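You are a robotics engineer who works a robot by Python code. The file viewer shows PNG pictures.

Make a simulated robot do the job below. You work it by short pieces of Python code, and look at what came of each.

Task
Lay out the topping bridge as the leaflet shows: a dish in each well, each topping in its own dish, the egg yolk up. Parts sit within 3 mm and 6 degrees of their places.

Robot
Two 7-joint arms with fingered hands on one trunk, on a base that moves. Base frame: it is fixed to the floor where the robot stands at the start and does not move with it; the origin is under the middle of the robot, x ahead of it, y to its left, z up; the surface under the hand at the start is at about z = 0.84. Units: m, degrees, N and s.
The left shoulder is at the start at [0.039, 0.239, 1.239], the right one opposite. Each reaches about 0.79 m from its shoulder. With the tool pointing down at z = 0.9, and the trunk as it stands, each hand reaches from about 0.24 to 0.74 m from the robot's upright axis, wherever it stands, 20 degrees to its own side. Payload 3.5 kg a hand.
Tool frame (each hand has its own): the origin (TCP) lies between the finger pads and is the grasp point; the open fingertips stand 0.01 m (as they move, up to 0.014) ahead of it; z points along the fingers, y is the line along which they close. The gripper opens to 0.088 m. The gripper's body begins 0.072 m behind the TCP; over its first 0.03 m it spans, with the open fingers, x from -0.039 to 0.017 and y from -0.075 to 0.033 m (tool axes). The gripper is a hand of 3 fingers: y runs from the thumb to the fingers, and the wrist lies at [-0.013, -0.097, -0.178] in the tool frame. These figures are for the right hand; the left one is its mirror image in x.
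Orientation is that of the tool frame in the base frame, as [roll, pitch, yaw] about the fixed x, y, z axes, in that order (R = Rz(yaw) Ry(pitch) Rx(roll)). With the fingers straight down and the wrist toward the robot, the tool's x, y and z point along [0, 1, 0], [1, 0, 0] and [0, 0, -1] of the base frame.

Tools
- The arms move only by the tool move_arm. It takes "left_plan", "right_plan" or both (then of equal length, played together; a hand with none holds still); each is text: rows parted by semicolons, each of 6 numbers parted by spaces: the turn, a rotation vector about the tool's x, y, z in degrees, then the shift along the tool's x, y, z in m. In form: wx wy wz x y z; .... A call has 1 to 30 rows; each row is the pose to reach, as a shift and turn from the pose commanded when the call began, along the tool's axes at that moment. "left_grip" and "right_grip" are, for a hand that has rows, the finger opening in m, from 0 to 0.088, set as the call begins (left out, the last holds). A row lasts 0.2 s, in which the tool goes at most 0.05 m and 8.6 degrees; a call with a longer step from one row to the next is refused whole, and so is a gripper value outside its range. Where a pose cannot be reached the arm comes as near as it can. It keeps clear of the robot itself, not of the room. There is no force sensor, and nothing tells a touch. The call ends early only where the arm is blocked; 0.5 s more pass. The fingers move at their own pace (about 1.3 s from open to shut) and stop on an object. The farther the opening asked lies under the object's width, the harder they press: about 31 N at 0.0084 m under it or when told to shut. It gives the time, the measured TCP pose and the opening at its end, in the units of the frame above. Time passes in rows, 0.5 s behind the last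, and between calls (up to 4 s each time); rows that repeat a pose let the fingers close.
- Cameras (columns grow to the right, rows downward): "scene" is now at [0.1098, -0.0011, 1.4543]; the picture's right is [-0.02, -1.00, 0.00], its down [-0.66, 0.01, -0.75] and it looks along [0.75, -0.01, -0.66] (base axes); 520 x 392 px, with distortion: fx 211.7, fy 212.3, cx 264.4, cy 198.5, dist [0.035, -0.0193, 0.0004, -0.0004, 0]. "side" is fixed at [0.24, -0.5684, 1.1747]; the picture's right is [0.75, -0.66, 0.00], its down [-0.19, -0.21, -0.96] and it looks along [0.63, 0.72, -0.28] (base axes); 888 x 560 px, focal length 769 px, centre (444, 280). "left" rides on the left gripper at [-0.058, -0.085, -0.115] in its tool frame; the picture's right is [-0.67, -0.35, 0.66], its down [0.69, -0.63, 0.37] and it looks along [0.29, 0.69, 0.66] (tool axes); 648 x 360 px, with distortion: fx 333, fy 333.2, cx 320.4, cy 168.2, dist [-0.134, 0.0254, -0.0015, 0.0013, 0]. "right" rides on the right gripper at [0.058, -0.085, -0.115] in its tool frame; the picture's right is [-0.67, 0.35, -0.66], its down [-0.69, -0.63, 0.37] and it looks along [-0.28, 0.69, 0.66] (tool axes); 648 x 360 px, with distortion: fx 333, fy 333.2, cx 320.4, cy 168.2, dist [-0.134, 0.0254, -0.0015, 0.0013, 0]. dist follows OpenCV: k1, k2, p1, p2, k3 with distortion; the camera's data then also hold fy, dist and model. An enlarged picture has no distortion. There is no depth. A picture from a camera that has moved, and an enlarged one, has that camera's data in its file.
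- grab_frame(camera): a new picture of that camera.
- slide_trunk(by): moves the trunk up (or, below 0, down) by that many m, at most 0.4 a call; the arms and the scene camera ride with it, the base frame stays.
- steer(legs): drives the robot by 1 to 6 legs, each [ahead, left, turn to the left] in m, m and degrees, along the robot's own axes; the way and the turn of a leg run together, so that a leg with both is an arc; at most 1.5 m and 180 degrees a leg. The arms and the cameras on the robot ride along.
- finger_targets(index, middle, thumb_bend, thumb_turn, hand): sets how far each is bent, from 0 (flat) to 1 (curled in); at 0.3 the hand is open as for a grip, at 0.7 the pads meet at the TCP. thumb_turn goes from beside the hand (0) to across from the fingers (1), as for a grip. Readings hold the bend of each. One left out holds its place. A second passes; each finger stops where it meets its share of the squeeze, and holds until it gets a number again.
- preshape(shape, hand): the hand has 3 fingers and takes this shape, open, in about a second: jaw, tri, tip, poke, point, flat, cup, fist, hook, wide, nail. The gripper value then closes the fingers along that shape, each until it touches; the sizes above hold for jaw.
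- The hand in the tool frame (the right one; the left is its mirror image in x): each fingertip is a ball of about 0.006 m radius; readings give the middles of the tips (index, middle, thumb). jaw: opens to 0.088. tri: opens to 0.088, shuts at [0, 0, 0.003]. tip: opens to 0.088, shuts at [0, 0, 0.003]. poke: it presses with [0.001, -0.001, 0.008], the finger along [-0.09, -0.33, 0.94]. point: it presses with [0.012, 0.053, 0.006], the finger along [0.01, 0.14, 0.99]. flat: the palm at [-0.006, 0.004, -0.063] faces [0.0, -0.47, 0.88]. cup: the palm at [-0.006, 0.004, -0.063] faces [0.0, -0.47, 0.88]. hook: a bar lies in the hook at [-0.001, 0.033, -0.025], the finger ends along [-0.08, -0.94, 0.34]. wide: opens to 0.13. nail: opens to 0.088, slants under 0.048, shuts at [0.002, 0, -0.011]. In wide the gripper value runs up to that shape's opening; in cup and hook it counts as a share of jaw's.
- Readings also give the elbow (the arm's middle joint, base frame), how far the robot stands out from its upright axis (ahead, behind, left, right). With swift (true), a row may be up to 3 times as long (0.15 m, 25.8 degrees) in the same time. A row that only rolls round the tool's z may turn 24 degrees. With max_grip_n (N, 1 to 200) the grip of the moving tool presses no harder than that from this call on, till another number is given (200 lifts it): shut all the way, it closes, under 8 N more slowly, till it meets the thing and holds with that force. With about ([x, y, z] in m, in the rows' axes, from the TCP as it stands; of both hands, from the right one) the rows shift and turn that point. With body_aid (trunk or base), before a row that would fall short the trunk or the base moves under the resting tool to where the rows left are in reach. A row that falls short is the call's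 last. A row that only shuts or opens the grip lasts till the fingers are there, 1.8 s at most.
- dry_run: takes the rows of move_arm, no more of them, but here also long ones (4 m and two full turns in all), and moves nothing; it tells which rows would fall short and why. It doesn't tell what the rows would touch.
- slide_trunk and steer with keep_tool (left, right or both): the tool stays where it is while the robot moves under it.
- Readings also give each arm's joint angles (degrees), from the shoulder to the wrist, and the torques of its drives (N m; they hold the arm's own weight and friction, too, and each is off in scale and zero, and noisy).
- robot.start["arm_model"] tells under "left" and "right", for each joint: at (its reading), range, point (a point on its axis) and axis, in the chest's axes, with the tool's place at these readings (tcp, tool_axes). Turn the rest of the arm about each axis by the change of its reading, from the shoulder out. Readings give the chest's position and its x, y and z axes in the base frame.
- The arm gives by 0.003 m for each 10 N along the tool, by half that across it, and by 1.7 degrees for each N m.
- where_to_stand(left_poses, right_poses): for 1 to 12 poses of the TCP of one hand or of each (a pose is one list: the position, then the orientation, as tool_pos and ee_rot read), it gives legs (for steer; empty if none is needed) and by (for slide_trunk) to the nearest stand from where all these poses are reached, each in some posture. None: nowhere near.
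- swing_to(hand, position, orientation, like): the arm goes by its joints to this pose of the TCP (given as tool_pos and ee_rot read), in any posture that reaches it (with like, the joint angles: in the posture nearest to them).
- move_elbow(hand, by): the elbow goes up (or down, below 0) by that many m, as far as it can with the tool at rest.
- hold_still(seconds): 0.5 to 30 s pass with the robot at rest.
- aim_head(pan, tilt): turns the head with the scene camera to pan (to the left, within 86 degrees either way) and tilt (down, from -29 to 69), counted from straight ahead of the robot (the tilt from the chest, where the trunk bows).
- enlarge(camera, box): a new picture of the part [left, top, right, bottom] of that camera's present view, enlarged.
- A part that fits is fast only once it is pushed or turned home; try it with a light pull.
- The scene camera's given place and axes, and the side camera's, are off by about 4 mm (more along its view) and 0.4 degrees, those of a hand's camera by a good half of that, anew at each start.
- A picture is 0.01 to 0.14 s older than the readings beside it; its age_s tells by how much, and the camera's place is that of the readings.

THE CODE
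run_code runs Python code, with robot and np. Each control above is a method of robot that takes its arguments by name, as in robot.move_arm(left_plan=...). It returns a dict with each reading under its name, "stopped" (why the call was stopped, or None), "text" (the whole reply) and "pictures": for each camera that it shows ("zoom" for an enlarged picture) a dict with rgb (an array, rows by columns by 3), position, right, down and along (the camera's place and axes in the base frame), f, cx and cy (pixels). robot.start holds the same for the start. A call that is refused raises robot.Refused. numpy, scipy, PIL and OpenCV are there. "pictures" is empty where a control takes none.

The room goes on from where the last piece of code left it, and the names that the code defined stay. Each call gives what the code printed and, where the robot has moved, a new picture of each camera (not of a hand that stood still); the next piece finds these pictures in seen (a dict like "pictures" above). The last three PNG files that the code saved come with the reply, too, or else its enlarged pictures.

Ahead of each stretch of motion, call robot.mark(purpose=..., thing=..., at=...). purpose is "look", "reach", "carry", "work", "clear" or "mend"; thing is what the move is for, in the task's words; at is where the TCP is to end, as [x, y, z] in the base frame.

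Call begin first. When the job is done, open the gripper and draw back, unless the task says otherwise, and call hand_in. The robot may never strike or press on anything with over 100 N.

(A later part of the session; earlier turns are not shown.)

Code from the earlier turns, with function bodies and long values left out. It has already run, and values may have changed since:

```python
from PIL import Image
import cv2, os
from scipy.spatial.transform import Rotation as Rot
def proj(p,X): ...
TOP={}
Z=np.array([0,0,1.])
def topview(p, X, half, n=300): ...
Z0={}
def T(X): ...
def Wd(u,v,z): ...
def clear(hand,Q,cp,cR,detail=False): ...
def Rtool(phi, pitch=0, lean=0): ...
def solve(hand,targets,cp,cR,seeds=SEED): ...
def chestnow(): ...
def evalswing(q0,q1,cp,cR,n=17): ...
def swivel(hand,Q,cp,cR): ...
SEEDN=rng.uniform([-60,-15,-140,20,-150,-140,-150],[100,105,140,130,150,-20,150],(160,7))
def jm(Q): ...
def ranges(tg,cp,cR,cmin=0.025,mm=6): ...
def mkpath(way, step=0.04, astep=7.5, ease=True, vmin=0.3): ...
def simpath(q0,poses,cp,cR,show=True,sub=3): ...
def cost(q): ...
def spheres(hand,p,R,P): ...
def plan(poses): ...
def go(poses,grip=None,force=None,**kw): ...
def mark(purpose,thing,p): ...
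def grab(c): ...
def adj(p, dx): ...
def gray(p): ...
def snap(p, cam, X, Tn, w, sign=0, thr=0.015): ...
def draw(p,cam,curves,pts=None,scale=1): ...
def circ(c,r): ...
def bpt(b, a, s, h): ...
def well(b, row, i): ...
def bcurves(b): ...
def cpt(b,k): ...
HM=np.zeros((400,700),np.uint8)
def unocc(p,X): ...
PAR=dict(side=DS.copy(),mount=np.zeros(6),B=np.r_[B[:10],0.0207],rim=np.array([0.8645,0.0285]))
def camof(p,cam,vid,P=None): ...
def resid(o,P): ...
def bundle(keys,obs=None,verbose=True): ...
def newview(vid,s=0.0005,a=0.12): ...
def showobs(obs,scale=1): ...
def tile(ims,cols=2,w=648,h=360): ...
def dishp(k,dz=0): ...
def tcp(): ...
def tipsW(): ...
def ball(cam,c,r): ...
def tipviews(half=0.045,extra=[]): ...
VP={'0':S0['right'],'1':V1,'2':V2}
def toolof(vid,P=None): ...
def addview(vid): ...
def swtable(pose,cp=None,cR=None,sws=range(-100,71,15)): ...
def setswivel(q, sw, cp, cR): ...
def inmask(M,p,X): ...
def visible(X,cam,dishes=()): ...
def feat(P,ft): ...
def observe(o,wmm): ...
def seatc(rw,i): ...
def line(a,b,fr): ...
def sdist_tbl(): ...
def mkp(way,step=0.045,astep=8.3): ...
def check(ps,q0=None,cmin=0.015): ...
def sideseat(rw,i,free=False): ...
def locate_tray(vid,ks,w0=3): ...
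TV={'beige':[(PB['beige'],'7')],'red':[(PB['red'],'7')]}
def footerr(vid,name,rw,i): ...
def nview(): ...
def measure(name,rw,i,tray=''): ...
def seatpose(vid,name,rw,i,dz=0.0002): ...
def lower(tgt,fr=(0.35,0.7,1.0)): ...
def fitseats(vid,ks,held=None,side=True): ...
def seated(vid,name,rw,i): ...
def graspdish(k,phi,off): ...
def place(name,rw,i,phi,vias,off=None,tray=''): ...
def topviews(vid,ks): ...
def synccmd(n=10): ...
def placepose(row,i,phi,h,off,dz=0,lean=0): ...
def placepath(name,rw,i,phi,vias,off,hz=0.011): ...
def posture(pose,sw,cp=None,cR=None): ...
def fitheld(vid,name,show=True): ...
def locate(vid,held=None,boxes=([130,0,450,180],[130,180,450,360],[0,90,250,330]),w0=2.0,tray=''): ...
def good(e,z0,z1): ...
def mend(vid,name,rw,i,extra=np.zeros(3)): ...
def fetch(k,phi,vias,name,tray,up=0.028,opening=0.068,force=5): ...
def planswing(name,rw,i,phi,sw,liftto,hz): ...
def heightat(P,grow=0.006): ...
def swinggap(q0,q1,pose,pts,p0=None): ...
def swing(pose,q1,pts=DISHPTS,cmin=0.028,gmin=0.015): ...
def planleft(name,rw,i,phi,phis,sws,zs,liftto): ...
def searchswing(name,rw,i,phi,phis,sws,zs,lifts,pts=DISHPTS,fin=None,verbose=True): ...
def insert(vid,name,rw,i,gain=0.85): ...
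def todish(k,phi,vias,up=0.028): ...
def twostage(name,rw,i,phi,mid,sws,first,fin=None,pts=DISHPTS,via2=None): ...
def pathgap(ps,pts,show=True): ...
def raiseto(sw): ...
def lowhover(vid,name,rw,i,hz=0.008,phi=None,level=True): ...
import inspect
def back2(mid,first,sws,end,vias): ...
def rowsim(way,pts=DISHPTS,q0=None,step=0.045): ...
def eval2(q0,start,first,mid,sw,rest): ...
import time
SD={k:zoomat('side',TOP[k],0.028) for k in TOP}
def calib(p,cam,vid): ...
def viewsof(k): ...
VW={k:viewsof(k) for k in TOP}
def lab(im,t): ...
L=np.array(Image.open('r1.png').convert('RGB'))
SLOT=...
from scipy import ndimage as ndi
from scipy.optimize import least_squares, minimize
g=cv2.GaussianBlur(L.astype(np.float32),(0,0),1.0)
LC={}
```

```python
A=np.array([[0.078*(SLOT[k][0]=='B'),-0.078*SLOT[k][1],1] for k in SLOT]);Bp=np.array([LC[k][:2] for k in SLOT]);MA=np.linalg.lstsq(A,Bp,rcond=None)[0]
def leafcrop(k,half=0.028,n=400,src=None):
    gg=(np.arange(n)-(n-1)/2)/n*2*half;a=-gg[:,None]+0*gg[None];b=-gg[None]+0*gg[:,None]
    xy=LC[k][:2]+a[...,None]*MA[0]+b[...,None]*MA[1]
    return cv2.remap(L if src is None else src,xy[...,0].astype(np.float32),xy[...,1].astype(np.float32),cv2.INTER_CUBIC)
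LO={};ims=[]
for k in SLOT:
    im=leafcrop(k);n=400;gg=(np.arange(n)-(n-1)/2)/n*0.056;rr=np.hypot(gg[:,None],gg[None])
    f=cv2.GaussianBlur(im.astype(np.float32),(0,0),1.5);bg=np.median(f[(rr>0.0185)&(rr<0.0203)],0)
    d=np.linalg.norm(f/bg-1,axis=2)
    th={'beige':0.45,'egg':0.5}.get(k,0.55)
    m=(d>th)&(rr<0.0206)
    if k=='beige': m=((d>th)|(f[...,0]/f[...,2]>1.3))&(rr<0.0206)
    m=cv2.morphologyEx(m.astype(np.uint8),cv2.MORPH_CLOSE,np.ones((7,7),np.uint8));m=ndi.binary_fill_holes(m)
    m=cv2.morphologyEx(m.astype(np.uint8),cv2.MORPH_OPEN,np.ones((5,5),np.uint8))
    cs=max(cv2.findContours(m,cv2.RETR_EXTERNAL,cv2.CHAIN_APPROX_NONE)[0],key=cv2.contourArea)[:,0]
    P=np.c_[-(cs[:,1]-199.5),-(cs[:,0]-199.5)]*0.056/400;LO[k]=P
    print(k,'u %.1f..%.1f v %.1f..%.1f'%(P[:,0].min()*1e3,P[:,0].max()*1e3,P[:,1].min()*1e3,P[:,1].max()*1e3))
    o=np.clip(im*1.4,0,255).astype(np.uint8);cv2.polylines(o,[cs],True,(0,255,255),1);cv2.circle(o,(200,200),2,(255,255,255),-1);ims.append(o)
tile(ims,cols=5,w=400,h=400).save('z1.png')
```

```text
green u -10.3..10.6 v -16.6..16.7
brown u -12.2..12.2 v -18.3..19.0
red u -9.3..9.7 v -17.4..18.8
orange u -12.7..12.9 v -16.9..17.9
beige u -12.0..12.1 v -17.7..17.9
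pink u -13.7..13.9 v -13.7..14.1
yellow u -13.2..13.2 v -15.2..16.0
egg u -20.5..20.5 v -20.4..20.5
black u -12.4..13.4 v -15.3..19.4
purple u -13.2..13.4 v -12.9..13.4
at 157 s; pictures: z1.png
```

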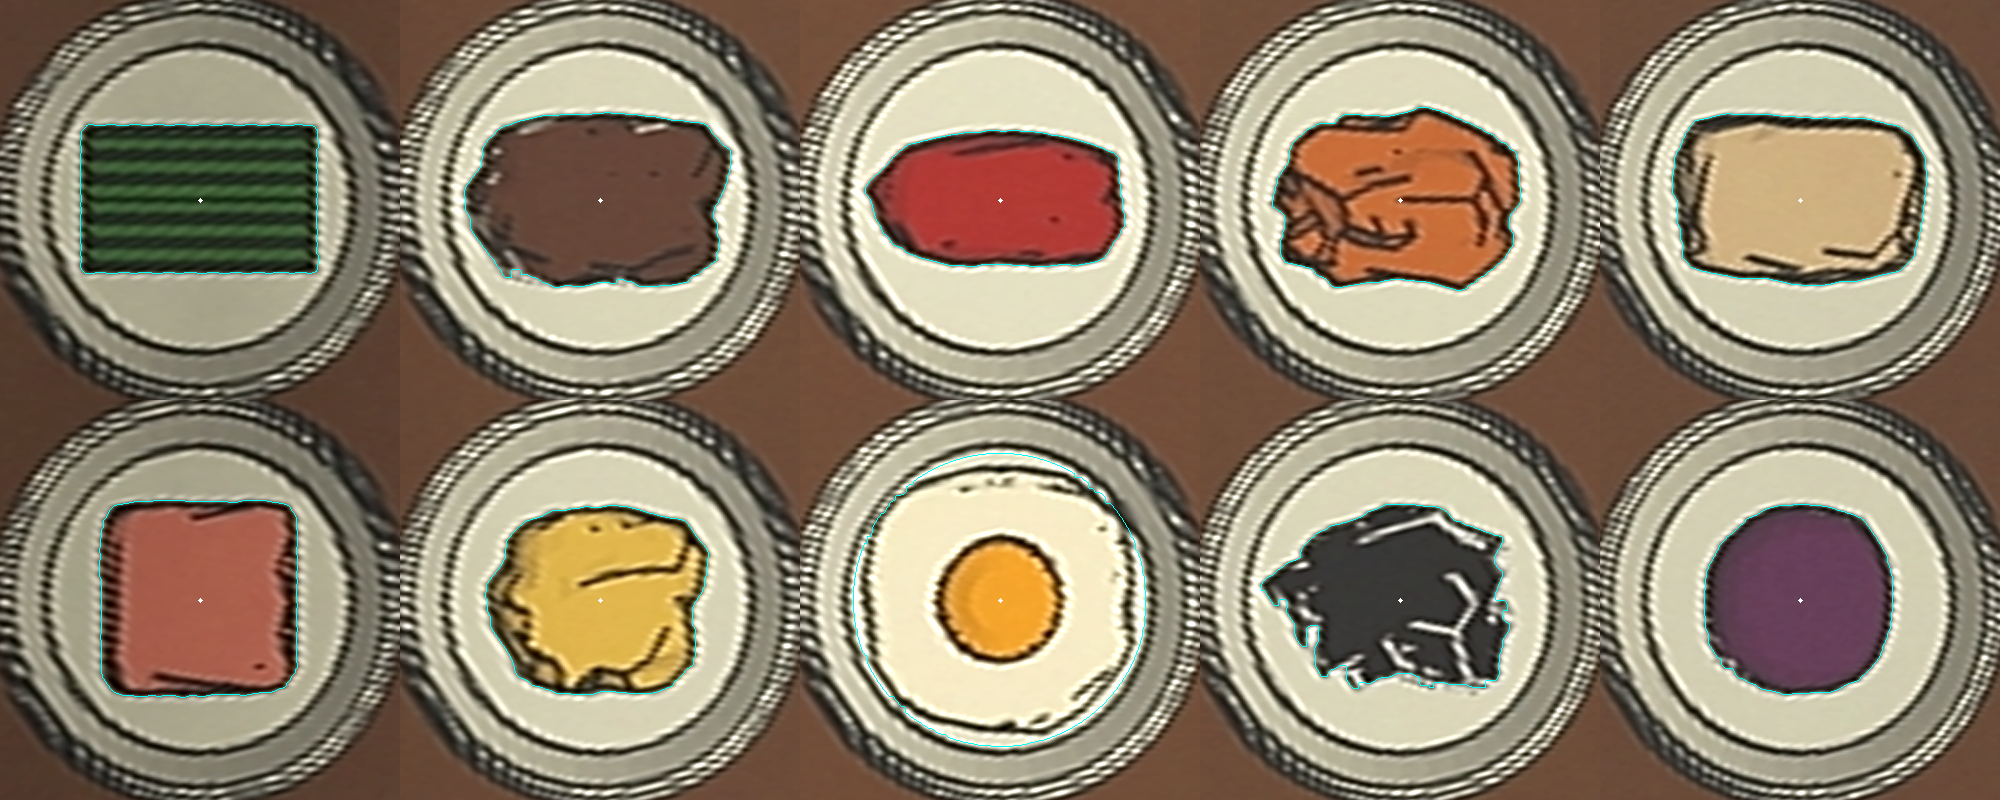

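```python
def virt(c,X,half=0.028,n=320):
    a=X-c['position'];d=np.linalg.norm(a);a=a/d;r=np.cross(a,Z);r/=np.linalg.norm(r);dn=np.cross(a,r)
    gg=(np.arange(n)-(n-1)/2)/n*2*half;P=X+gg[None,:,None]*r+gg[:,None,None]*dn
    uv=proj(c,P.reshape(-1,3)).reshape(n,n,2).astype(np.float32);H,W=c['rgb'].shape[:2]
    src=c['rgb'];sc=np.linalg.norm(uv[n//2,n//2+1]-uv[n//2,n//2])
    if sc>1.4: src=cv2.GaussianBlur(src,(0,0),sc*0.35)
    im=cv2.remap(src,uv[...,0],uv[...,1],cv2.INTER_CUBIC,borderMode=cv2.BORDER_REPLICATE)
    ok=(uv[...,0]>0)&(uv[...,0]<W-1)&(uv[...,1]>0)&(uv[...,1]<H-1)
    return dict(rgb=im,ok=ok,position=c['position'].copy(),right=r,down=dn,along=a,f=d*n/(2*half),cx=(n-1)/2,cy=(n-1)/2,sc=sc)
def vproj(v,X):
    c=(X-v['position']);z=c@v['along'];return np.stack([v['f']*(c@v['right'])/z+v['cx'],v['f']*(c@v['down'])/z+v['cy']],-1)
def vray(v,uv): 
    d=v['along']+((uv[:,0]-v['cx'])/v['f'])[:,None]*v['right']+((uv[:,1]-v['cy'])/v['f'])[:,None]*v['down'];return d/np.linalg.norm(d,axis=1)[:,None]
def colscore(k,im):
    f=cv2.GaussianBlur(im.astype(np.float32),(0,0),0.8)+4;R_,G_,B_=f[...,0],f[...,1],f[...,2];S=R_+G_+B_
    r,g_,b=R_/S,G_/S,B_/S
    if k=='green': return (g_-np.maximum(r,b))/0.085
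    if k=='red': return (r-g_)/0.30
    if k=='orange': return np.minimum((r-b)/0.25,(r-g_)/0.09)
    if k=='yellow': return np.minimum((r-b)/0.21,(g_-b)/0.11)
    if k=='purple': return np.minimum((r-g_)/0.045,(b-g_+0.004)/0.035)
    if k=='pink': return (r-g_)/0.10
    if k=='brown': return (r-g_)/0.06
    if k=='beige': return np.minimum((r-b)/0.06,(r-g_+0.004)/0.018)
    if k=='black': return np.minimum(1+(r-g_-0.003)/0.01,170/S)
    if k=='yolk': return (r-b)/0.25
    if k=='egg': return np.maximum((r-b)/0.25,np.minimum(S/330,(r-b)/0.02))
def segment(k,v,seed=None,gc=True):
    im=v['rgb'];s=colscore(k,im);n=im.shape[0]
    m=cv2.morphologyEx((s>1).astype(np.uint8),cv2.MORPH_OPEN,np.ones((3,3),np.uint8));m=cv2.morphologyEx(m,cv2.MORPH_CLOSE,np.ones((5,5),np.uint8))
    lb,nn=ndi.label(m);cc=lb[n//2-50:n//2+50,n//2-50:n//2+50]
    if (cc>0).sum()==0: v['m']=np.zeros((n,n),bool);return v['m']
    m=ndi.binary_fill_holes(lb==np.argmax(np.bincount(cc[cc>0])))
    if gc:
        G=np.full((n,n),cv2.GC_BGD,np.uint8);G[ndi.binary_dilation(m,iterations=10)]=cv2.GC_PR_BGD;G[m]=cv2.GC_PR_FGD;G[ndi.binary_erosion(m,iterations=8)]=cv2.GC_FGD
        try:
            cv2.grabCut(np.ascontiguousarray(im),G,None,np.zeros((1,65)),np.zeros((1,65)),2,cv2.GC_INIT_WITH_MASK);m2=(G==1)|(G==3);lb,nn=ndi.label(m2);m=ndi.binary_fill_holes(lb==np.argmax(np.bincount(lb[m&(lb>0)])))
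        except Exception as ex: pass
    v['m']=m;return m
def showm(v,t='',gain=1.3):
    o=np.clip(255*(v['rgb']/255.)**0.75,0,255).astype(np.uint8).copy()
    for c in cv2.findContours(v['m'].astype(np.uint8),cv2.RETR_EXTERNAL,cv2.CHAIN_APPROX_NONE)[0]: cv2.polylines(o,[c],True,(0,255,255),1)
    return lab(o,t)
USE=dict(orange=['side','0z','30z','39'],green=['side','0z','34z','39z'],yellow=['side','0z','39z'],purple=['side','0z','47z'],pink=['side','0z','25z'],egg=['side','0z'],red=['side','0z','18z','19z','25z','34z','9'],beige=['side','0z','7z','24z','25z','30z','8'],black=['side','0z','24z','25z','30z'],brown=['side','0z','18z','19z'])
SV={k:{n:virt(c,TOP[k]) for n,c in VW[k] if n in USE[k]} for k in TOP}
for k in SV:
    for n,v in SV[k].items(): segment(k,v)
ims=[showm(v,k+' '+n) for k in SV for n,v in SV[k].items()]
print(len(ims));tile(ims[:24],cols=6,w=320,h=320).save('z1.png');tile(ims[24:],cols=6,w=320,h=320).save('z2.png')
```

```text
42
at 157 s; pictures: z1.png, z2.png
```

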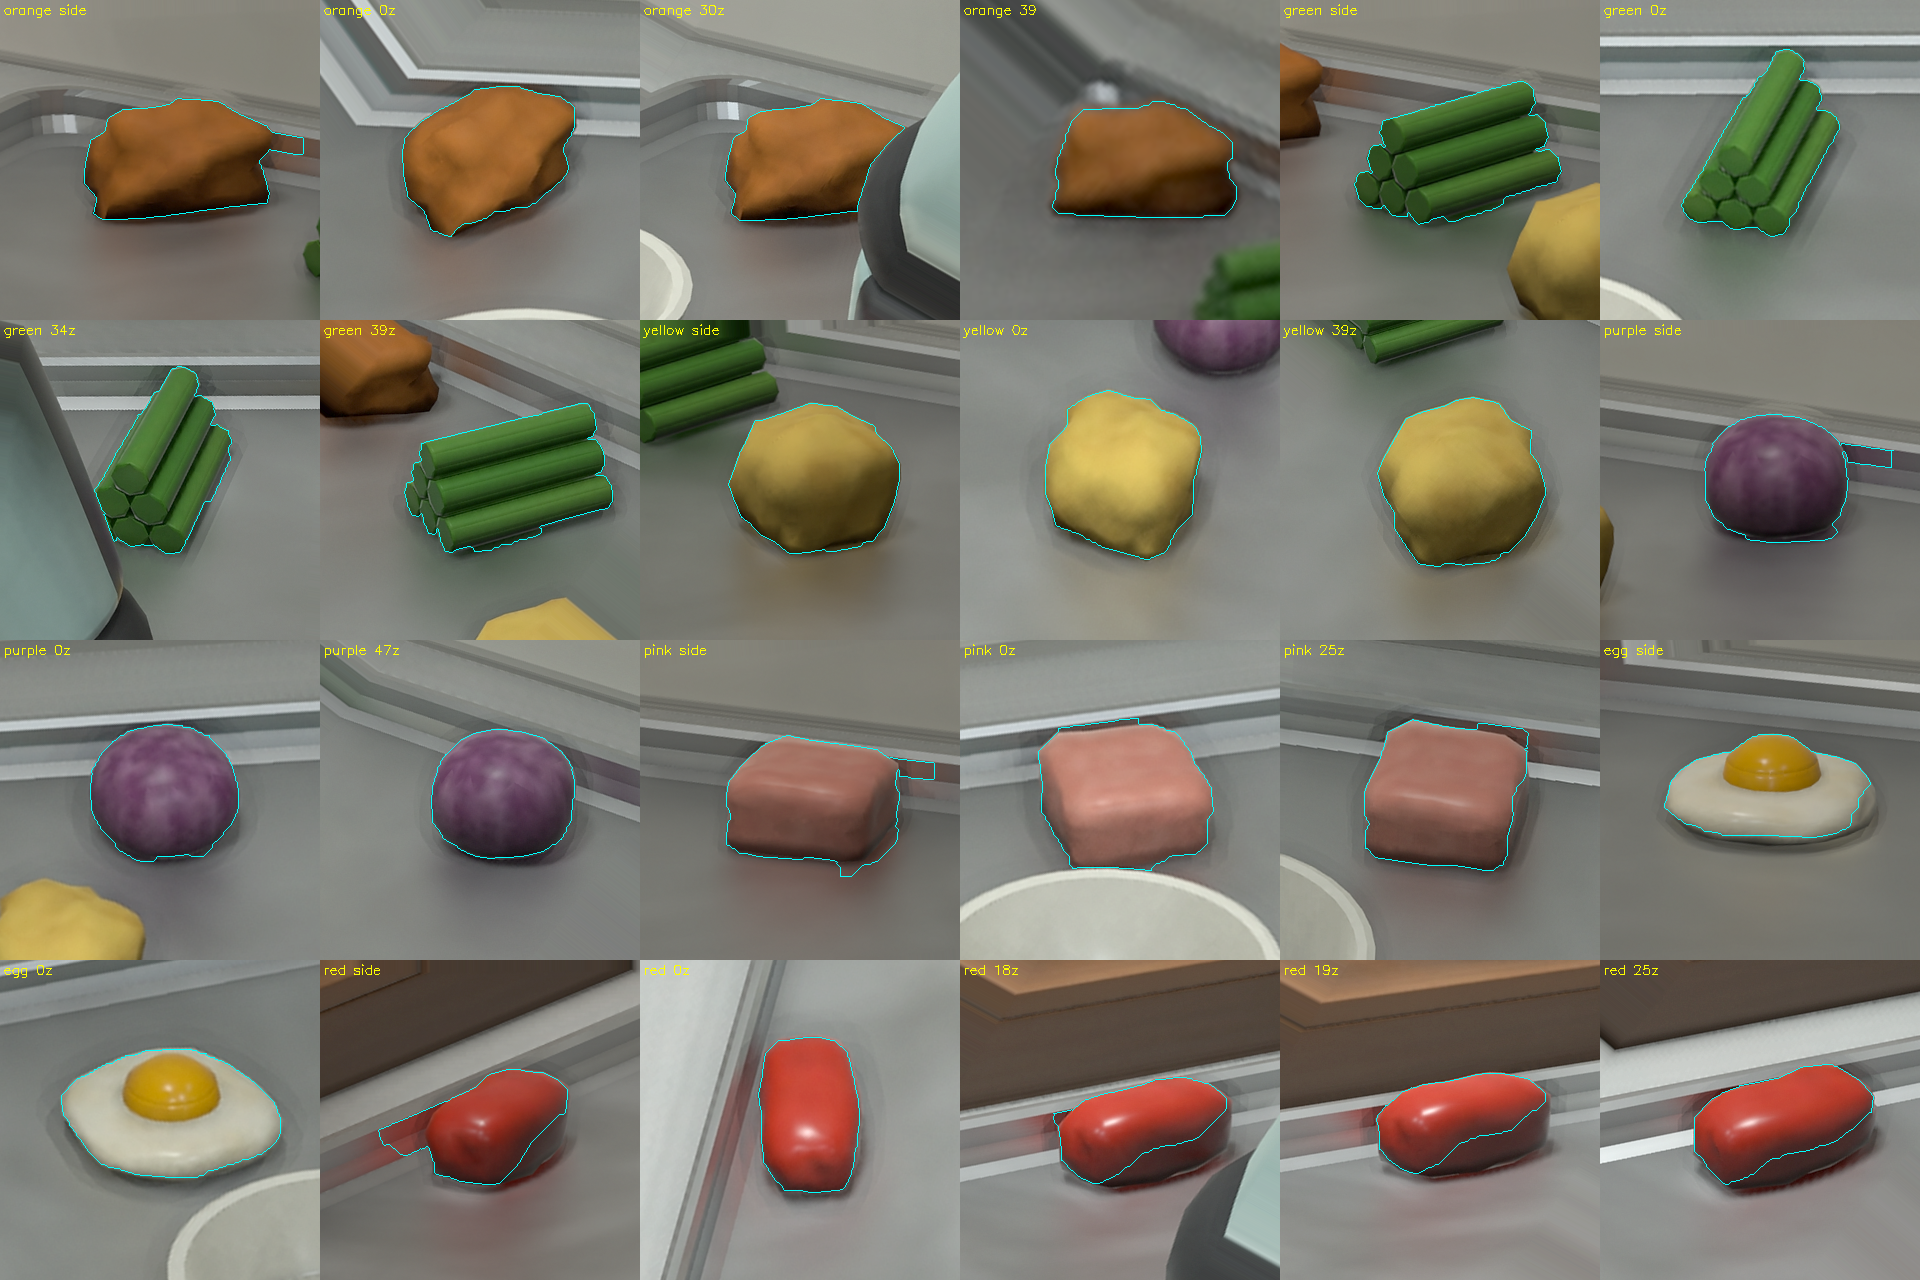

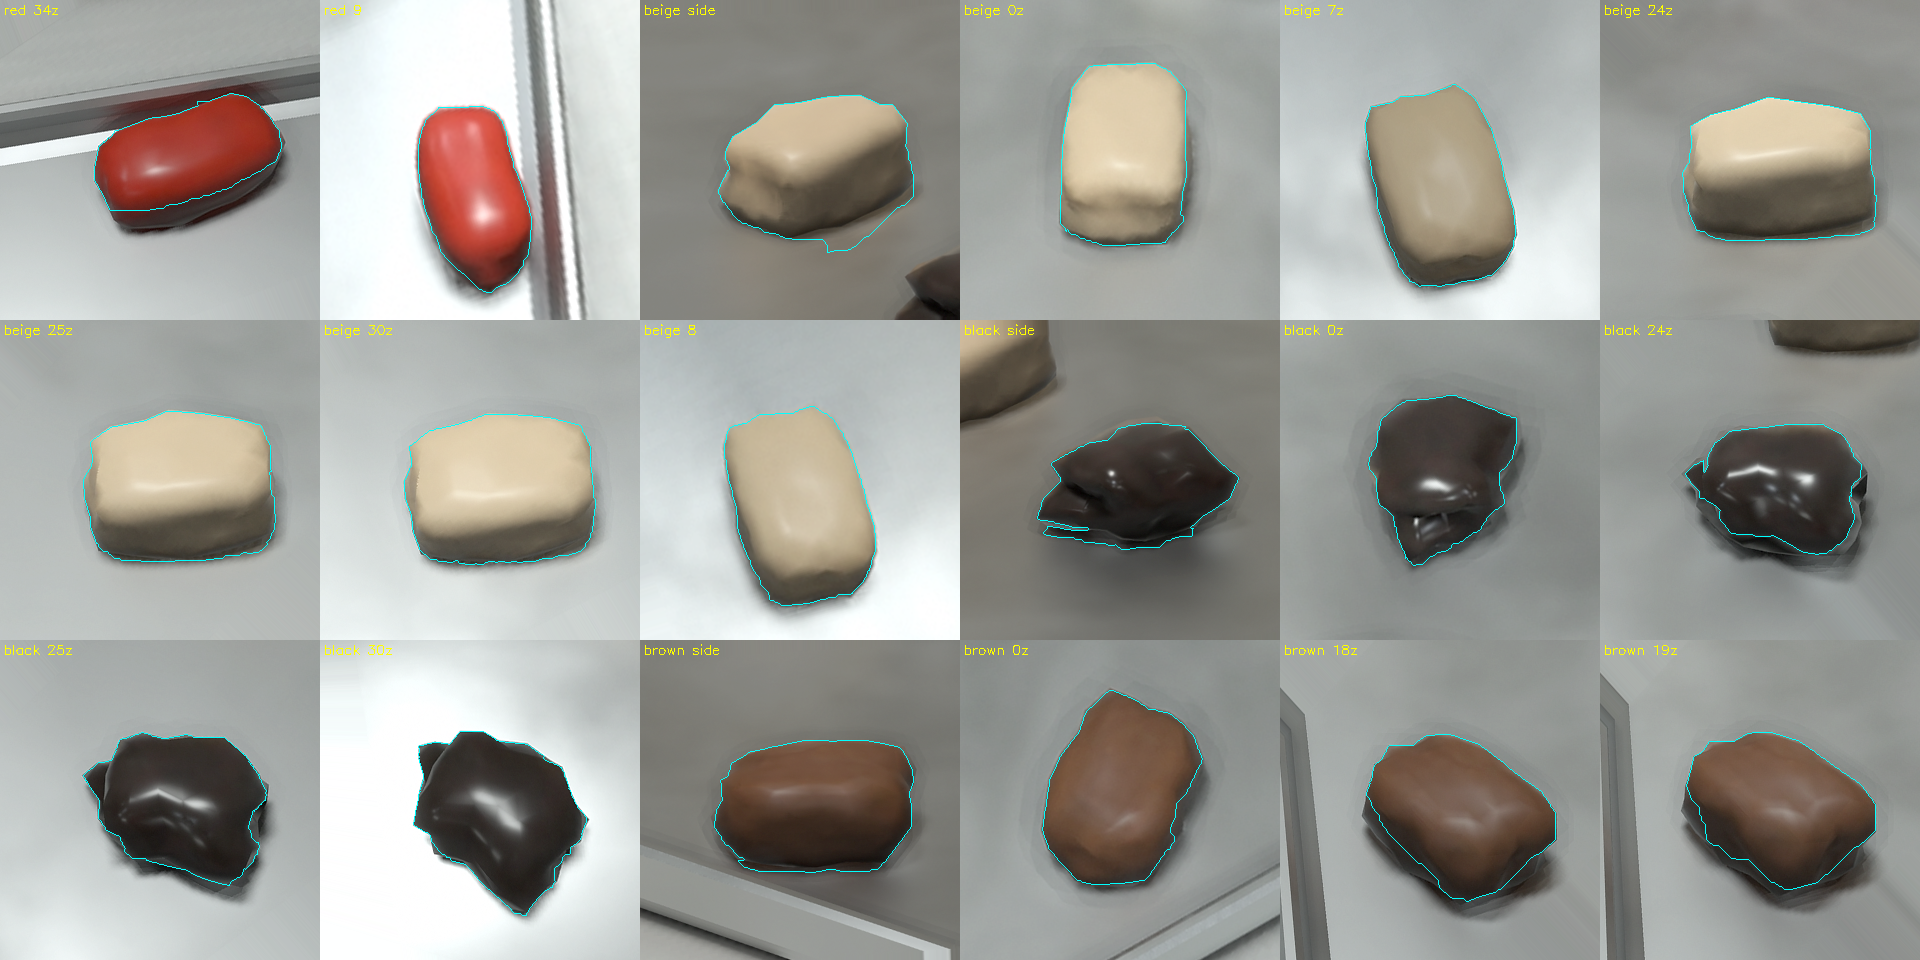

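```python
def disk(r): return cv2.getStructuringElement(cv2.MORPH_ELLIPSE,(2*r+1,2*r+1))
def poly(v,pts,val):
    m=v['m'].astype(np.uint8);cv2.fillPoly(m,[np.array(pts,np.int32)],int(val));v['m']=m.astype(bool)
def unk(v,pts):
    m=v.get('u',np.zeros_like(v['m'])).astype(np.uint8);cv2.fillPoly(m,[np.array(pts,np.int32)],1);v['u']=m.astype(bool)
poly(SV['orange']['side'],[(272,120),(319,120),(319,170),(266,170),(266,152),(271,143)],0)
unk(SV['orange']['30z'],[(262,122),(319,60),(319,319),(214,319),(214,205),(228,165)])
unk(SV['green']['34z'],[(0,0),(20,0),(98,165),(126,262),(0,319)])
poly(SV['purple']['side'],[(242,110),(319,110),(319,160),(248,160),(246,138)],0);poly(SV['purple']['side'],[(233,203),(260,203),(260,230),(205,230),(220,214)],0)
poly(SV['pink']['side'],[(260,110),(319,110),(319,150),(259,150)],0);poly(SV['pink']['side'],[(180,221),(212,221),(254,190),(270,190),(270,250),(180,250)],0)
poly(SV['pink']['0z'],[(80,70),(190,70),(190,83),(100,89),(80,92)],0);unk(SV['pink']['0z'],[(100,222),(200,222),(200,260),(100,260)])
poly(SV['pink']['25z'],[(190,70),(260,70),(260,108),(247,106),(222,88),(190,86)],0)
poly(SV['beige']['side'],[(160,236),(205,226),(245,209),(272,192),(290,192),(290,270),(160,270)],0)
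poly(SV['black']['side'],[(70,202),(120,210),(165,221),(205,215),(240,200),(260,200),(260,240),(70,240)],0)
poly(SV['brown']['side'],[(95,220),(130,226),(180,222),(235,225),(250,215),(260,240),(95,240)],0)
SV['red'].pop('19z');SV['brown'].pop('19z')
poly(SV['red']['side'],[(40,130),(112,140),(106,165),(114,195),(40,210)],0);poly(SV['red']['side'],[(180,222),(215,210),(240,185),(247,150),(200,170)],1)
poly(SV['red']['18z'],[(80,140),(112,148),(100,170),(80,175)],0);poly(SV['red']['18z'],[(135,222),(160,226),(240,210),(266,185),(267,145),(180,170)],1)
poly(SV['red']['25z'],[(125,222),(135,226),(235,200),(268,175),(273,145),(180,160)],1)
poly(SV['red']['34z'],[(110,208),(120,226),(140,228),(230,203),(275,168),(282,145),(180,170)],1)
poly(SV['black']['24z'],[(100,180),(118,212),(160,228),(215,236),(250,226),(262,200),(266,160),(200,170)],1)
poly(SV['brown']['18z'],[(88,155),(83,180),(120,222),(180,260),(215,252),(262,215),(276,198),(180,180)],1)
FLOOR=0.843
def sdf(m,u=None):
    m2=m if u is None else m|u
    return (ndi.distance_transform_edt(~m2)-ndi.distance_transform_edt(m2)+np.where(m2,0.5,-0.5)).astype(np.float32)
def prep(v,nb=70):
    u=v.get('u',np.zeros_like(v['m']))|~v['ok'];v['sd']=sdf(v['m'],u)
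    cs=max(cv2.findContours(v['m'].astype(np.uint8),cv2.RETR_EXTERNAL,cv2.CHAIN_APPROX_NONE)[0],key=cv2.contourArea)[:,0]
    cs=cs[::max(1,len(cs)//nb)];ud=ndi.binary_dilation(u,iterations=4);v['b']=cs[~ud[cs[:,1],cs[:,0]]].astype(float);v['rays']=vray(v,v['b'])
STROKE=dict(black=-0.0004)
LS={}
for k in LO:
    if k=='egg': continue
    m=np.zeros((400,400),np.uint8);cv2.fillPoly(m,[np.round(np.c_[199.5-LO[k][:,1]/0.056*400,199.5-LO[k][:,0]/0.056*400]).astype(np.int32)],1)
    if k=='black': m=cv2.morphologyEx(m,cv2.MORPH_CLOSE,disk(10))
    s=sdf(m>0)*0.056/400+STROKE.get(k,0.0005);cs=max(cv2.findContours((s<0).astype(np.uint8),cv2.RETR_EXTERNAL,cv2.CHAIN_APPROX_NONE)[0],key=cv2.contourArea)[:,0]
    LS[k]=(s,np.c_[-(cs[:,1]-199.5),-(cs[:,0]-199.5)][::10]*0.056/400)
def look(s,uv):
    return cv2.remap(s,uv[...,0].reshape(-1,1).astype(np.float32),uv[...,1].reshape(-1,1).astype(np.float32),cv2.INTER_LINEAR,borderMode=cv2.BORDER_REPLICATE).reshape(uv.shape[:-1]) if uv[...,0].size<32000 else ndi.map_coordinates(s,[uv[...,1],uv[...,0]],order=1,mode='nearest')
def objR(yaw): return Rot.from_euler('z',yaw+8,degrees=True).as_matrix()   # object axes (a=back,b=left) in base frame
def sdleaf(k,Xo): return look(LS[k][0],np.stack([199.5-Xo[...,1]/0.056*400,199.5-Xo[...,0]/0.056*400],-1))
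def sdview(v,X,off):
    d=np.linalg.norm(v['X']-v['position'])/v['f'];return look(v['sd'],vproj(v,X)+off/d)*d
TS=np.linspace(-0.024,0.024,49)
def coher(k,vs,x):
    p=np.r_[x[:2],FLOOR];R=objR(x[2]);off=x[3:].reshape(-1,2);res=[]
    S=[]
    for i,v in enumerate(vs):
        d=np.linalg.norm(v['X']-v['position']);S.append(v['position']-off[i,0]*v['right']-off[i,1]*v['down']+v['rays'][:,None,:]*(d+TS)[None,:,None])
    S.append(p+(np.c_[LS[k][1],np.zeros(len(LS[k][1]))]@R.T)[:,None,:]+Z*np.linspace(0,0.024,49)[None,:,None])
    idx=np.concatenate([[i]*len(s) for i,s in enumerate(S)]);X=np.concatenate(S)
    D=[np.where((idx==i)[:,None],-1,sdview(v,X,off[i])) for i,v in enumerate(vs)]
    D.append(np.where((idx==len(vs))[:,None],-1,sdleaf(k,(X-p)@R)));D.append(FLOOR-0.0005-X[...,2])
    r=np.maximum(0,np.max(D,0).min(1))
    return np.r_[r/0.0005*0.4,off.ravel()/0.0007]
for k in SV:
    for v in SV[k].values(): v['X']=TOP[k].copy();prep(v)
def fityaw(k,yaws,vs=None,x0=None):
    vs=vs or list(SV[k].values());out=[];sc=np.r_[.001,.001,3,[.001]*2*len(vs)]
    for y in yaws:
        b=np.r_[TOP[k][:2] if x0 is None else x0,y,np.zeros(2*len(vs))]
        f=least_squares(lambda z:coher(k,vs,b+(z-10)*sc),np.full(len(b),10.),diff_step=0.012,loss='soft_l1',max_nfev=14);x=b+(f.x-10)*sc;out.append((f.cost,x))
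    return sorted(out,key=lambda t:t[0])
t0=time.time();FIT={}
for k in ['green','beige','red','brown','orange']:
    FIT[k]=fityaw(k,(60,100,-120,-80))
    print(k,[(round(c,1),round(x[2],1)) for c,x in FIT[k]],T(np.r_[FIT[k][0][1][:2],0]).round(4),(FIT[k][0][1][3:]*1e3).round(1))
print(time.time()-t0)
```

```text
green [(np.float64(3.0), np.float64(-106.7)), (np.float64(3.0), np.float64(-105.9)), (np.float64(3.1), np.float64(72.7)), (np.float64(3.2), np.float64(73.4))] [ 1.0005 -0.1324  0.    ] [-0.1  0.  -0.2  0.2 -0.6 -0.4  0.5  0.5]
beige [(np.float64(5.2), np.float64(77.8)), (np.float64(5.2), np.float64(77.7)), (np.float64(6.5), np.float64(-101.9)), (np.float64(6.5), np.float64(-101.7))] [ 0.7704 -0.2027  0.    ] [-0.1  0.  -0.7  0.3  0.1  0.2  0.1  0.2  0.1 -0.3  0.2  0.2 -0.1 -0.2]
red [(np.float64(5.2), np.float64(-77.3)), (np.float64(5.2), np.float64(-77.3)), (np.float64(7.2), np.float64(101.9)), (np.float64(7.2), np.float64(101.9))] [ 0.834  -0.0529  0.    ] [-0.   0.3 -0.1  0.2  0.3  0.5 -0.3 -0.7  0.3 -0.9 -0.4  0.2]
brown [(np.float64(4.3), np.float64(-140.8)), (np.float64(12.5), np.float64(59.6)), (np.float64(15.1), np.float64(-110.0)), (np.float64(15.5), np.float64(70.3))] [ 0.6305 -0.2923  0.    ] [-0.5 -0.1 -0.1  0.2  0.1  0.5]
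orange [(np.float64(0.3), np.float64(-122.6)), (np.float64(0.4), np.float64(-121.4)), (np.float64(1.3), np.float64(54.6)), (np.float64(36.1), np.float64(99.9))] [ 1.0088 -0.0806  0.    ] [-0.  -0.2  0.1 -0.  -0.2  0.   0.1  0. ]
36.33377194404602
at 157 s; pictures: none, as the robot has not moved
```

```python
print(np.degrees(PAR['B'][2])-8)
t0=time.time()
def uniq(F):
    o=[]
    for c,x in F:
        x=x.copy();x[2]=(x[2]+180)%360-180
        if all(abs((x[2]-y[2]+180)%360-180)>5 for _,y in o):o.append((c,x))
    return o
for k,ys in (('brown',(35,-145)),('orange',range(-180,180,30)),('black',range(-180,180,30)),('yellow',range(-180,180,30)),('pink',(-5,85,175,-95)),('purple',(0,))):
    FIT[k]=uniq(fityaw(k,ys))
    print(k,[(round(float(c),1),round(float(x[2]),1)) for c,x in FIT[k]],T(np.r_[FIT[k][0][1][:2],0]).round(4),(FIT[k][0][1][3:]*1e3).round(1))
print(time.time()-t0)
```

```text
0.2945765583804505
brown [(1.0, 38.2), (4.0, -142.7)] [ 0.6299 -0.2925  0.    ] [-0.1 -0.2 -0.3  0.  -0.1  0.3]
orange [(0.3, -122.6), (1.1, 62.0), (1.3, 54.6), (1.5, 46.0), (4.4, -154.0), (4.9, 27.3), (4.9, -159.5), (5.9, 15.8), (36.1, 99.6), (40.8, -78.2)] [ 1.0088 -0.0806  0.    ] [-0.  -0.2  0.1 -0.  -0.2  0.   0.1  0. ]
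black [(13.6, 61.0), (47.2, -153.3), (47.9, -148.2), (59.2, -115.7), (62.2, -93.0), (88.7, 8.0), (113.4, 157.8)] [ 0.7424 -0.256   0.    ] [-0.   0.1  0.1  0.2  0.1 -0.2 -0.1 -0.6 -0.2  0.2]
yellow [(1.3, -110.7), (1.4, 64.7), (2.8, 91.7), (3.2, -87.7), (3.3, 2.8), (3.5, 12.7), (4.1, -175.2), (6.4, 159.3), (16.6, 118.4)] [ 0.9572 -0.183   0.    ] [-0.1 -0.2 -0.5  0.   0.5  0.4]
pink [(2.6, -87.8), (2.6, 92.0), (2.9, -176.1), (2.9, 4.4)] [ 1.0097 -0.2828  0.    ] [ 0.5  0.2  0.   0.1 -0.6 -0.2]
purple [(3.5, -16.0)] [ 1.0093 -0.2058  0.    ] [-0.1  0.4 -0.1  0.6  0.3 -0.4]
51.237876176834106
at 157 s; pictures: none, as the robot has not moved
```

```python
OBJ={}
for k,j in dict(green=2,beige=0,red=0,brown=0,orange=0,black=0,yellow=0,pink=3,purple=0).items():
    x=FIT[k][j][1];OBJ[k]=x.copy()
    for v,o in zip(SV[k].values(),x[3:].reshape(-1,2)): v['off']=o
    print(k,T(np.r_[x[:2],0]).round(4),round(x[2],1))
OBJ['egg']=np.r_[Wd(0.9885,-0.348,0)[:2],0]
cp,cR=chestnow()
def ranges2(tg,cmin=0.02,mm=5):
    Q,c=solve('right',list(tg.values()),cp,cR,SEEDN);o={}
    for i,k in enumerate(tg):
        ok=(c[i]>-0.5);q=Q[i][ok]
        if len(q):
            D=clear('right',q,cp,cR,True);cc=np.min([D[n] for n in D if n!='table'],0);q=q[(cc>cmin)&(q[:,5]<-12)&(jm(q)>mm)&(q[:,1]<115)&(q[:,3]>15)]
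        s=np.sort(swivel('right',q,cp,cR)) if len(q) else []
        seg=[]
        for x in s:
            if seg and x-seg[-1][1]<20: seg[-1][1]=x
            else: seg.append([x,x])
        o[k]=','.join('%d..%d'%tuple(x) for x in seg) or '-'
    return o
PH=list(range(-150,181,30))
for k in OBJ:
    o=ranges2({ph:(np.r_[OBJ[k][:2],0.858],Rtool(ph)) for ph in PH});print('pick',k,' | '.join('%d: %s'%kv for kv in o.items() if kv[1]!='-'))
for k,(rw,i) in SLOT.items():
    o=ranges2({ph:(seatc(rw,i),Rtool(ph)) for ph in PH});print('place',k,rw,i,' | '.join('%d: %s'%kv for kv in o.items() if kv[1]!='-'))
```

```text
green [ 1.0009 -0.1325  0.    ] 72.7
beige [ 0.7704 -0.2027  0.    ] 77.8
red [ 0.834  -0.0529  0.    ] -77.3
brown [ 0.6299 -0.2925  0.    ] 38.2
orange [ 1.0088 -0.0806  0.    ] -122.6
black [ 0.7424 -0.256   0.    ] 61.0
yellow [ 0.9572 -0.183   0.    ] -110.7
pink [ 1.0087 -0.2832  0.    ] 4.4
purple [ 1.0093 -0.2058  0.    ] -16.0
pick green -60: -85..-20,21..21,52..95 | 60: -127..22,57..139
pick beige -150: -10..4 | -120: -10..0 | -90: -94..-68,-14..-10,99..101 | -60: -97..-22,103..108 | -30: -100..-18,112..124 | 0: -96..-69,-35..-17,120..138 | 30: -86..-19,129..148 | 60: -89..-16,126..151 | 90: -67..-10,124..149 | 120: -48..-7 | 150: -32..0 | 180: -19..0,118..122
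pick red -150: -17..48 | -120: -11..73 | -90: -13..68 | -60: -65..-51 | -30: -70..-25,7..19,78..79 | 0: -89..-1,90..92 | 30: -96..-1,101..101 | 60: -90..-4,105..108 | 90: -92..2,103..110 | 120: -68..17,92..109 | 150: -45..30,76..105 | 180: -29..34,90..94
pick brown -150: 128..139 | -120: -100..-83,118..137 | -90: -90..-84,119..147 | -60: 128..167 | -30: -178..-175,140..177 | 0: -178..-173,152..178 | 30: -179..-173,151..179 | 60: -177..-177,-63..-60,157..176 | 90: -46..-44,172..173 | 120: -32..-19,139..162 | 150: -20..-16,133..160 | 180: 126..148
pick orange -60: -71..-28,17..17,44..85 | 60: -109..24,59..127
pick black -150: -7..-3 | -120: -12..-5 | -90: -87..-50,110..116 | -60: -99..-14,113..127 | -30: -91..-74,-18..-18,122..143 | 0: -87..-67,130..157 | 30: -86..-51,134..164 | 60: -80..-19,135..164 | 90: -59..-14,135..162 | 120: -41..-15 | 150: -27..-12 | 180: -13..-4,118..135
pick yellow -90: -83..-41,64..99 | -60: -91..-17,87..102 | -30: -94..-1,101..111 | 0: -100..2,106..122 | 30: -109..2,107..135 | 60: -126..13,103..146 | 90: -120..7,77..158
pick pink -60: -114..-16,5..24,93..115
pick purple -60: -89..-6,22..22,55..110 | 60: -114..6,60..60,80..163
pick egg -60: -124..-13,12..12,96..108,130..147 | -30: -118..6,112..154 | 0: -102..5,111..164 | 30: -179..-179,-99..19,56..178
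place green B 0 0: 20..49 | 30: 13..46 | 60: 18..48 | 90: 19..32,60..79
place brown B 1 -30: 12..45 | 0: 5..56 | 30: -11..46 | 60: -24..47 | 90: -14..34,60..66,162..162 | 120: 12..13,66..82
place red B 2 -120: 14..28 | -90: 5..43 | -30: -3..45 | 0: -49..47 | 30: -63..51 | 60: -66..41,154..162 | 90: -57..30,57..64,160..171 | 120: -39..13,59..72,164..169 | 150: -1..6,55..85
place orange B 3 -150: 13..17,82..85 | -120: 8..45,160..160 | -90: 1..45 | -60: -17..-15 | -30: -59..-39,5..52 | 0: -59..-2,18..56 | 30: -65..35,62..69 | 60: -74..30,70..76 | 90: -75..31,72..75,166..168 | 120: -68..15,63..81 | 150: -39..10,70..86 | 180: 63..90
place beige B 4 -150: -16..31 | -120: -11..61 | -90: -13..-5,16..45 | -60: -65..-65 | -30: -63..-32,-8..10,36..45 | 0: -69..28,69..73 | 30: -82..14 | 60: -83..17,82..90 | 90: -86..25,87..90 | 120: -83..16,70..93 | 150: -55..13,86..99 | 180: -34..13,78..97
place pink F 0 60: 9..43 | 90: 14..37,58..66 | 120: 16..24,61..71
place yellow F 1 -90: 16..51 | 60: -51..46 | 90: -47..40 | 120: -10..28,58..63,155..155 | 150: 10..14,59..71,158..158 | 180: 63..78
place egg F 2 -150: 4..11 | -120: 4..38 | -90: 4..44 | 60: -49..29,51..58 | 90: -68..34,62..62,153..159 | 120: -57..18,59..59,156..165 | 150: -31..19,65..66,156..169 | 180: 3..10,68..68,162..167
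place black F 3 -150: -19..26 | -120: -8..52 | -90: -5..48 | -60: -1..47 | 60: -68..8 | 90: -74..25 | 120: -76..19,67..76,166..167 | 150: -59..24,67..70,162..167 | 180: -37..19
place purple F 4 -150: -18..42 | -120: -9..60 | -90: -7..56 | -60: -13..56 | 60: -87..6 | 90: -84..10,88..91 | 120: -74..20,83..89 | 150: -54..26,73..82 | 180: -34..26
at 157 s; pictures: none, as the robot has not moved
```

```python
GX=np.arange(-0.021,0.0211,0.0005);GZ=np.arange(0,0.0261,0.0005)
def carve(k,x=None,vs=None,tol=0.0002):
    x=OBJ[k] if x is None else x;vs=vs or list(SV[k].values());off=x[3:].reshape(-1,2)
    G=np.stack(np.meshgrid(GX,GX,GZ,indexing='ij'),-1);m2=sdleaf(k,G[:,:,0])<tol
    P=G[m2].reshape(-1,3);X=np.r_[x[:2],FLOOR]+P@objR(x[2]).T;ok=np.ones(len(P),bool)
    for v,o in zip(vs,off): ok&=sdview(v,X,o)<tol
    Vx=np.zeros(G.shape[:3],bool);Vx[m2]=ok.reshape(-1,len(GZ));lb,n=ndi.label(Vx);Vx=lb==np.argmax(np.bincount(lb[lb>0]));return Vx
VOX={};ims=[]
def hmap(Vx): return np.where(Vx.any(2),GZ[(Vx*np.arange(len(GZ))).max(2)],np.nan)
def showvox(Vx,t):
    h=hmap(Vx)[::-1,::-1];im=cv2.applyColorMap(np.nan_to_num(h/0.025*255).clip(0,255).astype(np.uint8),cv2.COLORMAP_TURBO)[...,::-1].copy();im[np.isnan(h)]=0
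    a=(Vx.any(0)[::-1].T[::-1]*200).astype(np.uint8);b=(Vx.any(1).T[::-1]*200).astype(np.uint8)
    im=np.vstack([im,np.repeat(a[...,None],3,2),np.repeat(b[...,None],3,2)])
    return lab(cv2.resize(im,None,fx=2.5,fy=2.5,interpolation=cv2.INTER_NEAREST),t)
for k in LS:
    VOX[k]=carve(k);ims.append(showvox(VOX[k],k));Vx=VOX[k];zz=GZ[Vx.any((0,1))]
    print(k,'z %.1f..%.1f'%(zz.min()*1e3,zz.max()*1e3),'a-extent at b=0 by z:',[(int(z*1e3),(GX[Vx[:,42,int(z/0.0005)]][[0,-1]]*1e3).round(1).tolist()) for z in(0.006,0.009,0.012,0.015) if Vx[:,42,int(z/0.0005)].any()])
Image.fromarray(np.hstack(ims)).save('z1.png')
ims=[cv2.resize(np.clip(leafcrop('beige',0.022)*1.4,0,255).astype(np.uint8),(400,400))]
for n in('7z','25z','30z','0z','24z'):
    c=dict(VW['beige'])[n];R=objR(OBJ['beige'][2]);gg=(np.arange(400)-199.5)/400*0.044;P=np.r_[OBJ['beige'][:2],FLOOR+0.012]-gg[:,None,None]*R[:,0]-gg[None,:,None]*R[:,1]
    uv=proj(c,P.reshape(-1,3)).reshape(400,400,2).astype(np.float32);ims.append(lab(cv2.remap(c['rgb'],uv[...,0],uv[...,1],cv2.INTER_CUBIC),n))
tile(ims,3,400,400).save('z2.png')
```

```text
green z 0.0..23.0 a-extent at b=0 by z: [(6, [-10.0, 9.0]), (9, [-10.0, 7.5]), (12, [-10.0, 6.0]), (15, [-10.0, 5.0])]
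brown z 0.0..26.0 a-extent at b=0 by z: [(6, [-10.0, 11.5]), (9, [-11.0, 11.5]), (12, [-11.0, 11.5]), (15, [-11.0, 9.5])]
red z 0.0..20.0 a-extent at b=0 by z: [(6, [-8.5, 9.0]), (9, [-8.0, 9.0]), (12, [-7.0, 8.5]), (15, [-3.0, 8.0])]
orange z 0.0..23.5 a-extent at b=0 by z: [(6, [-10.5, 11.5]), (9, [-10.5, 11.5]), (12, [-10.5, 11.5]), (15, [-8.5, 11.5])]
beige z 0.0..25.5 a-extent at b=0 by z: [(6, [-11.0, 11.0]), (9, [-10.5, 11.0]), (12, [-10.5, 11.0]), (15, [-10.5, 10.5])]
pink z 0.0..24.0 a-extent at b=0 by z: [(6, [-13.0, 13.5]), (9, [-13.0, 13.5]), (12, [-13.0, 13.5]), (15, [-13.0, 10.5])]
yellow z 0.0..26.0 a-extent at b=0 by z: [(6, [-12.5, 12.5]), (9, [-12.5, 12.5]), (12, [-12.5, 12.5]), (15, [-12.5, 12.5])]
black z 0.0..24.5 a-extent at b=0 by z: [(6, [-10.5, 13.0]), (9, [-10.5, 12.5]), (12, [-10.5, 10.0]), (15, [-10.5, 6.5])]
purple z 0.0..25.5 a-extent at b=0 by z: [(6, [-12.5, 13.0]), (9, [-12.5, 13.0]), (12, [-12.5, 13.0]), (15, [-12.5, 11.5])]
at 157 s; pictures: z1.png, z2.png
```

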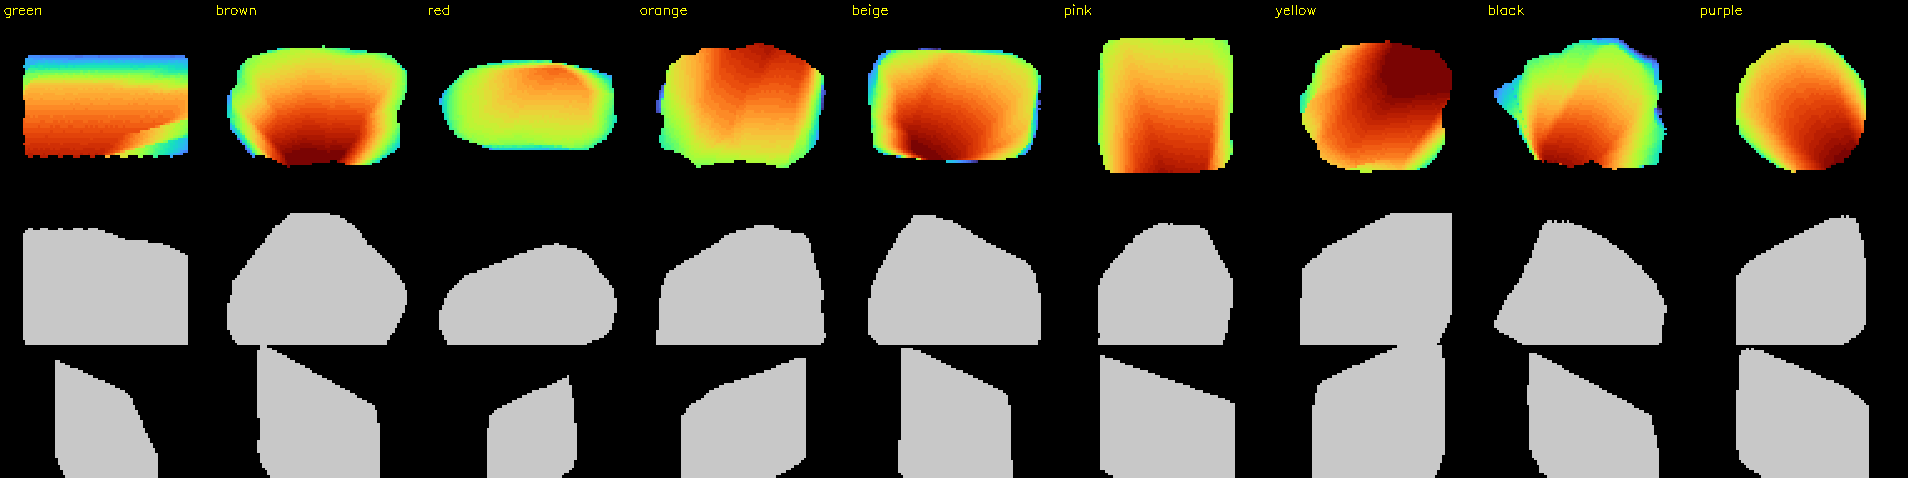

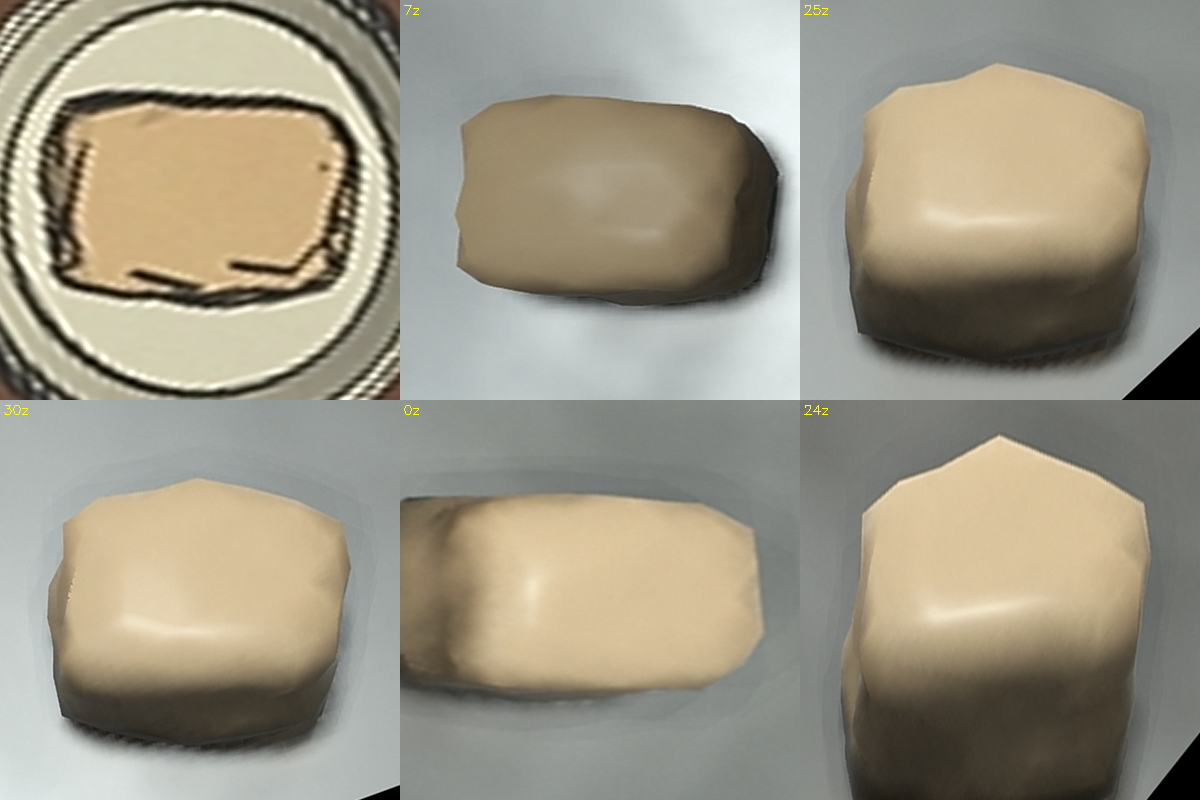

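```python
ims=[]
def gridtop(c,X,half=0.04,n=480,t=''):
    im=np.ascontiguousarray(np.clip(255*(topview(c,X,half,n)/255.)**0.8,0,255).astype(np.uint8));x=T(X)
    for u in np.arange(np.ceil((x[0]-half)*100),(x[0]+half)*100)/100:
        y=int(round((n-1)/2-(u-x[0])/(2*half)*n));cv2.line(im,(0,y),(12,y),(0,255,255),1);cv2.putText(im,'%.2f'%u,(14,y+4),0,0.4,(0,255,255),1)
    for v in np.arange(np.ceil((x[1]-half)*100),(x[1]+half)*100)/100:
        y=int(round((n-1)/2-(v-x[1])/(2*half)*n));cv2.line(im,(y,n-12),(y,n),(0,255,255),1);cv2.putText(im,'%.2f'%v,(y-18,n-15),0,0.35,(0,255,255),1)
    cv2.putText(im,t,(60,14),0,0.5,(255,255,0),1);return im
for k,ns in(('red',('34z','9','0z','25z')),('orange',('0z','side')),('pink',('25z','0z')),('green',('34z','39z')),('purple',('47z','0z'))):
    for n in ns: ims.append(gridtop(dict(VW[k])[n],np.r_[OBJ[k][:2],0.8535],t=k+n))
tile(ims,4,480,480).save('z1.png')
```

```text
at 157 s; pictures: z1.png
```

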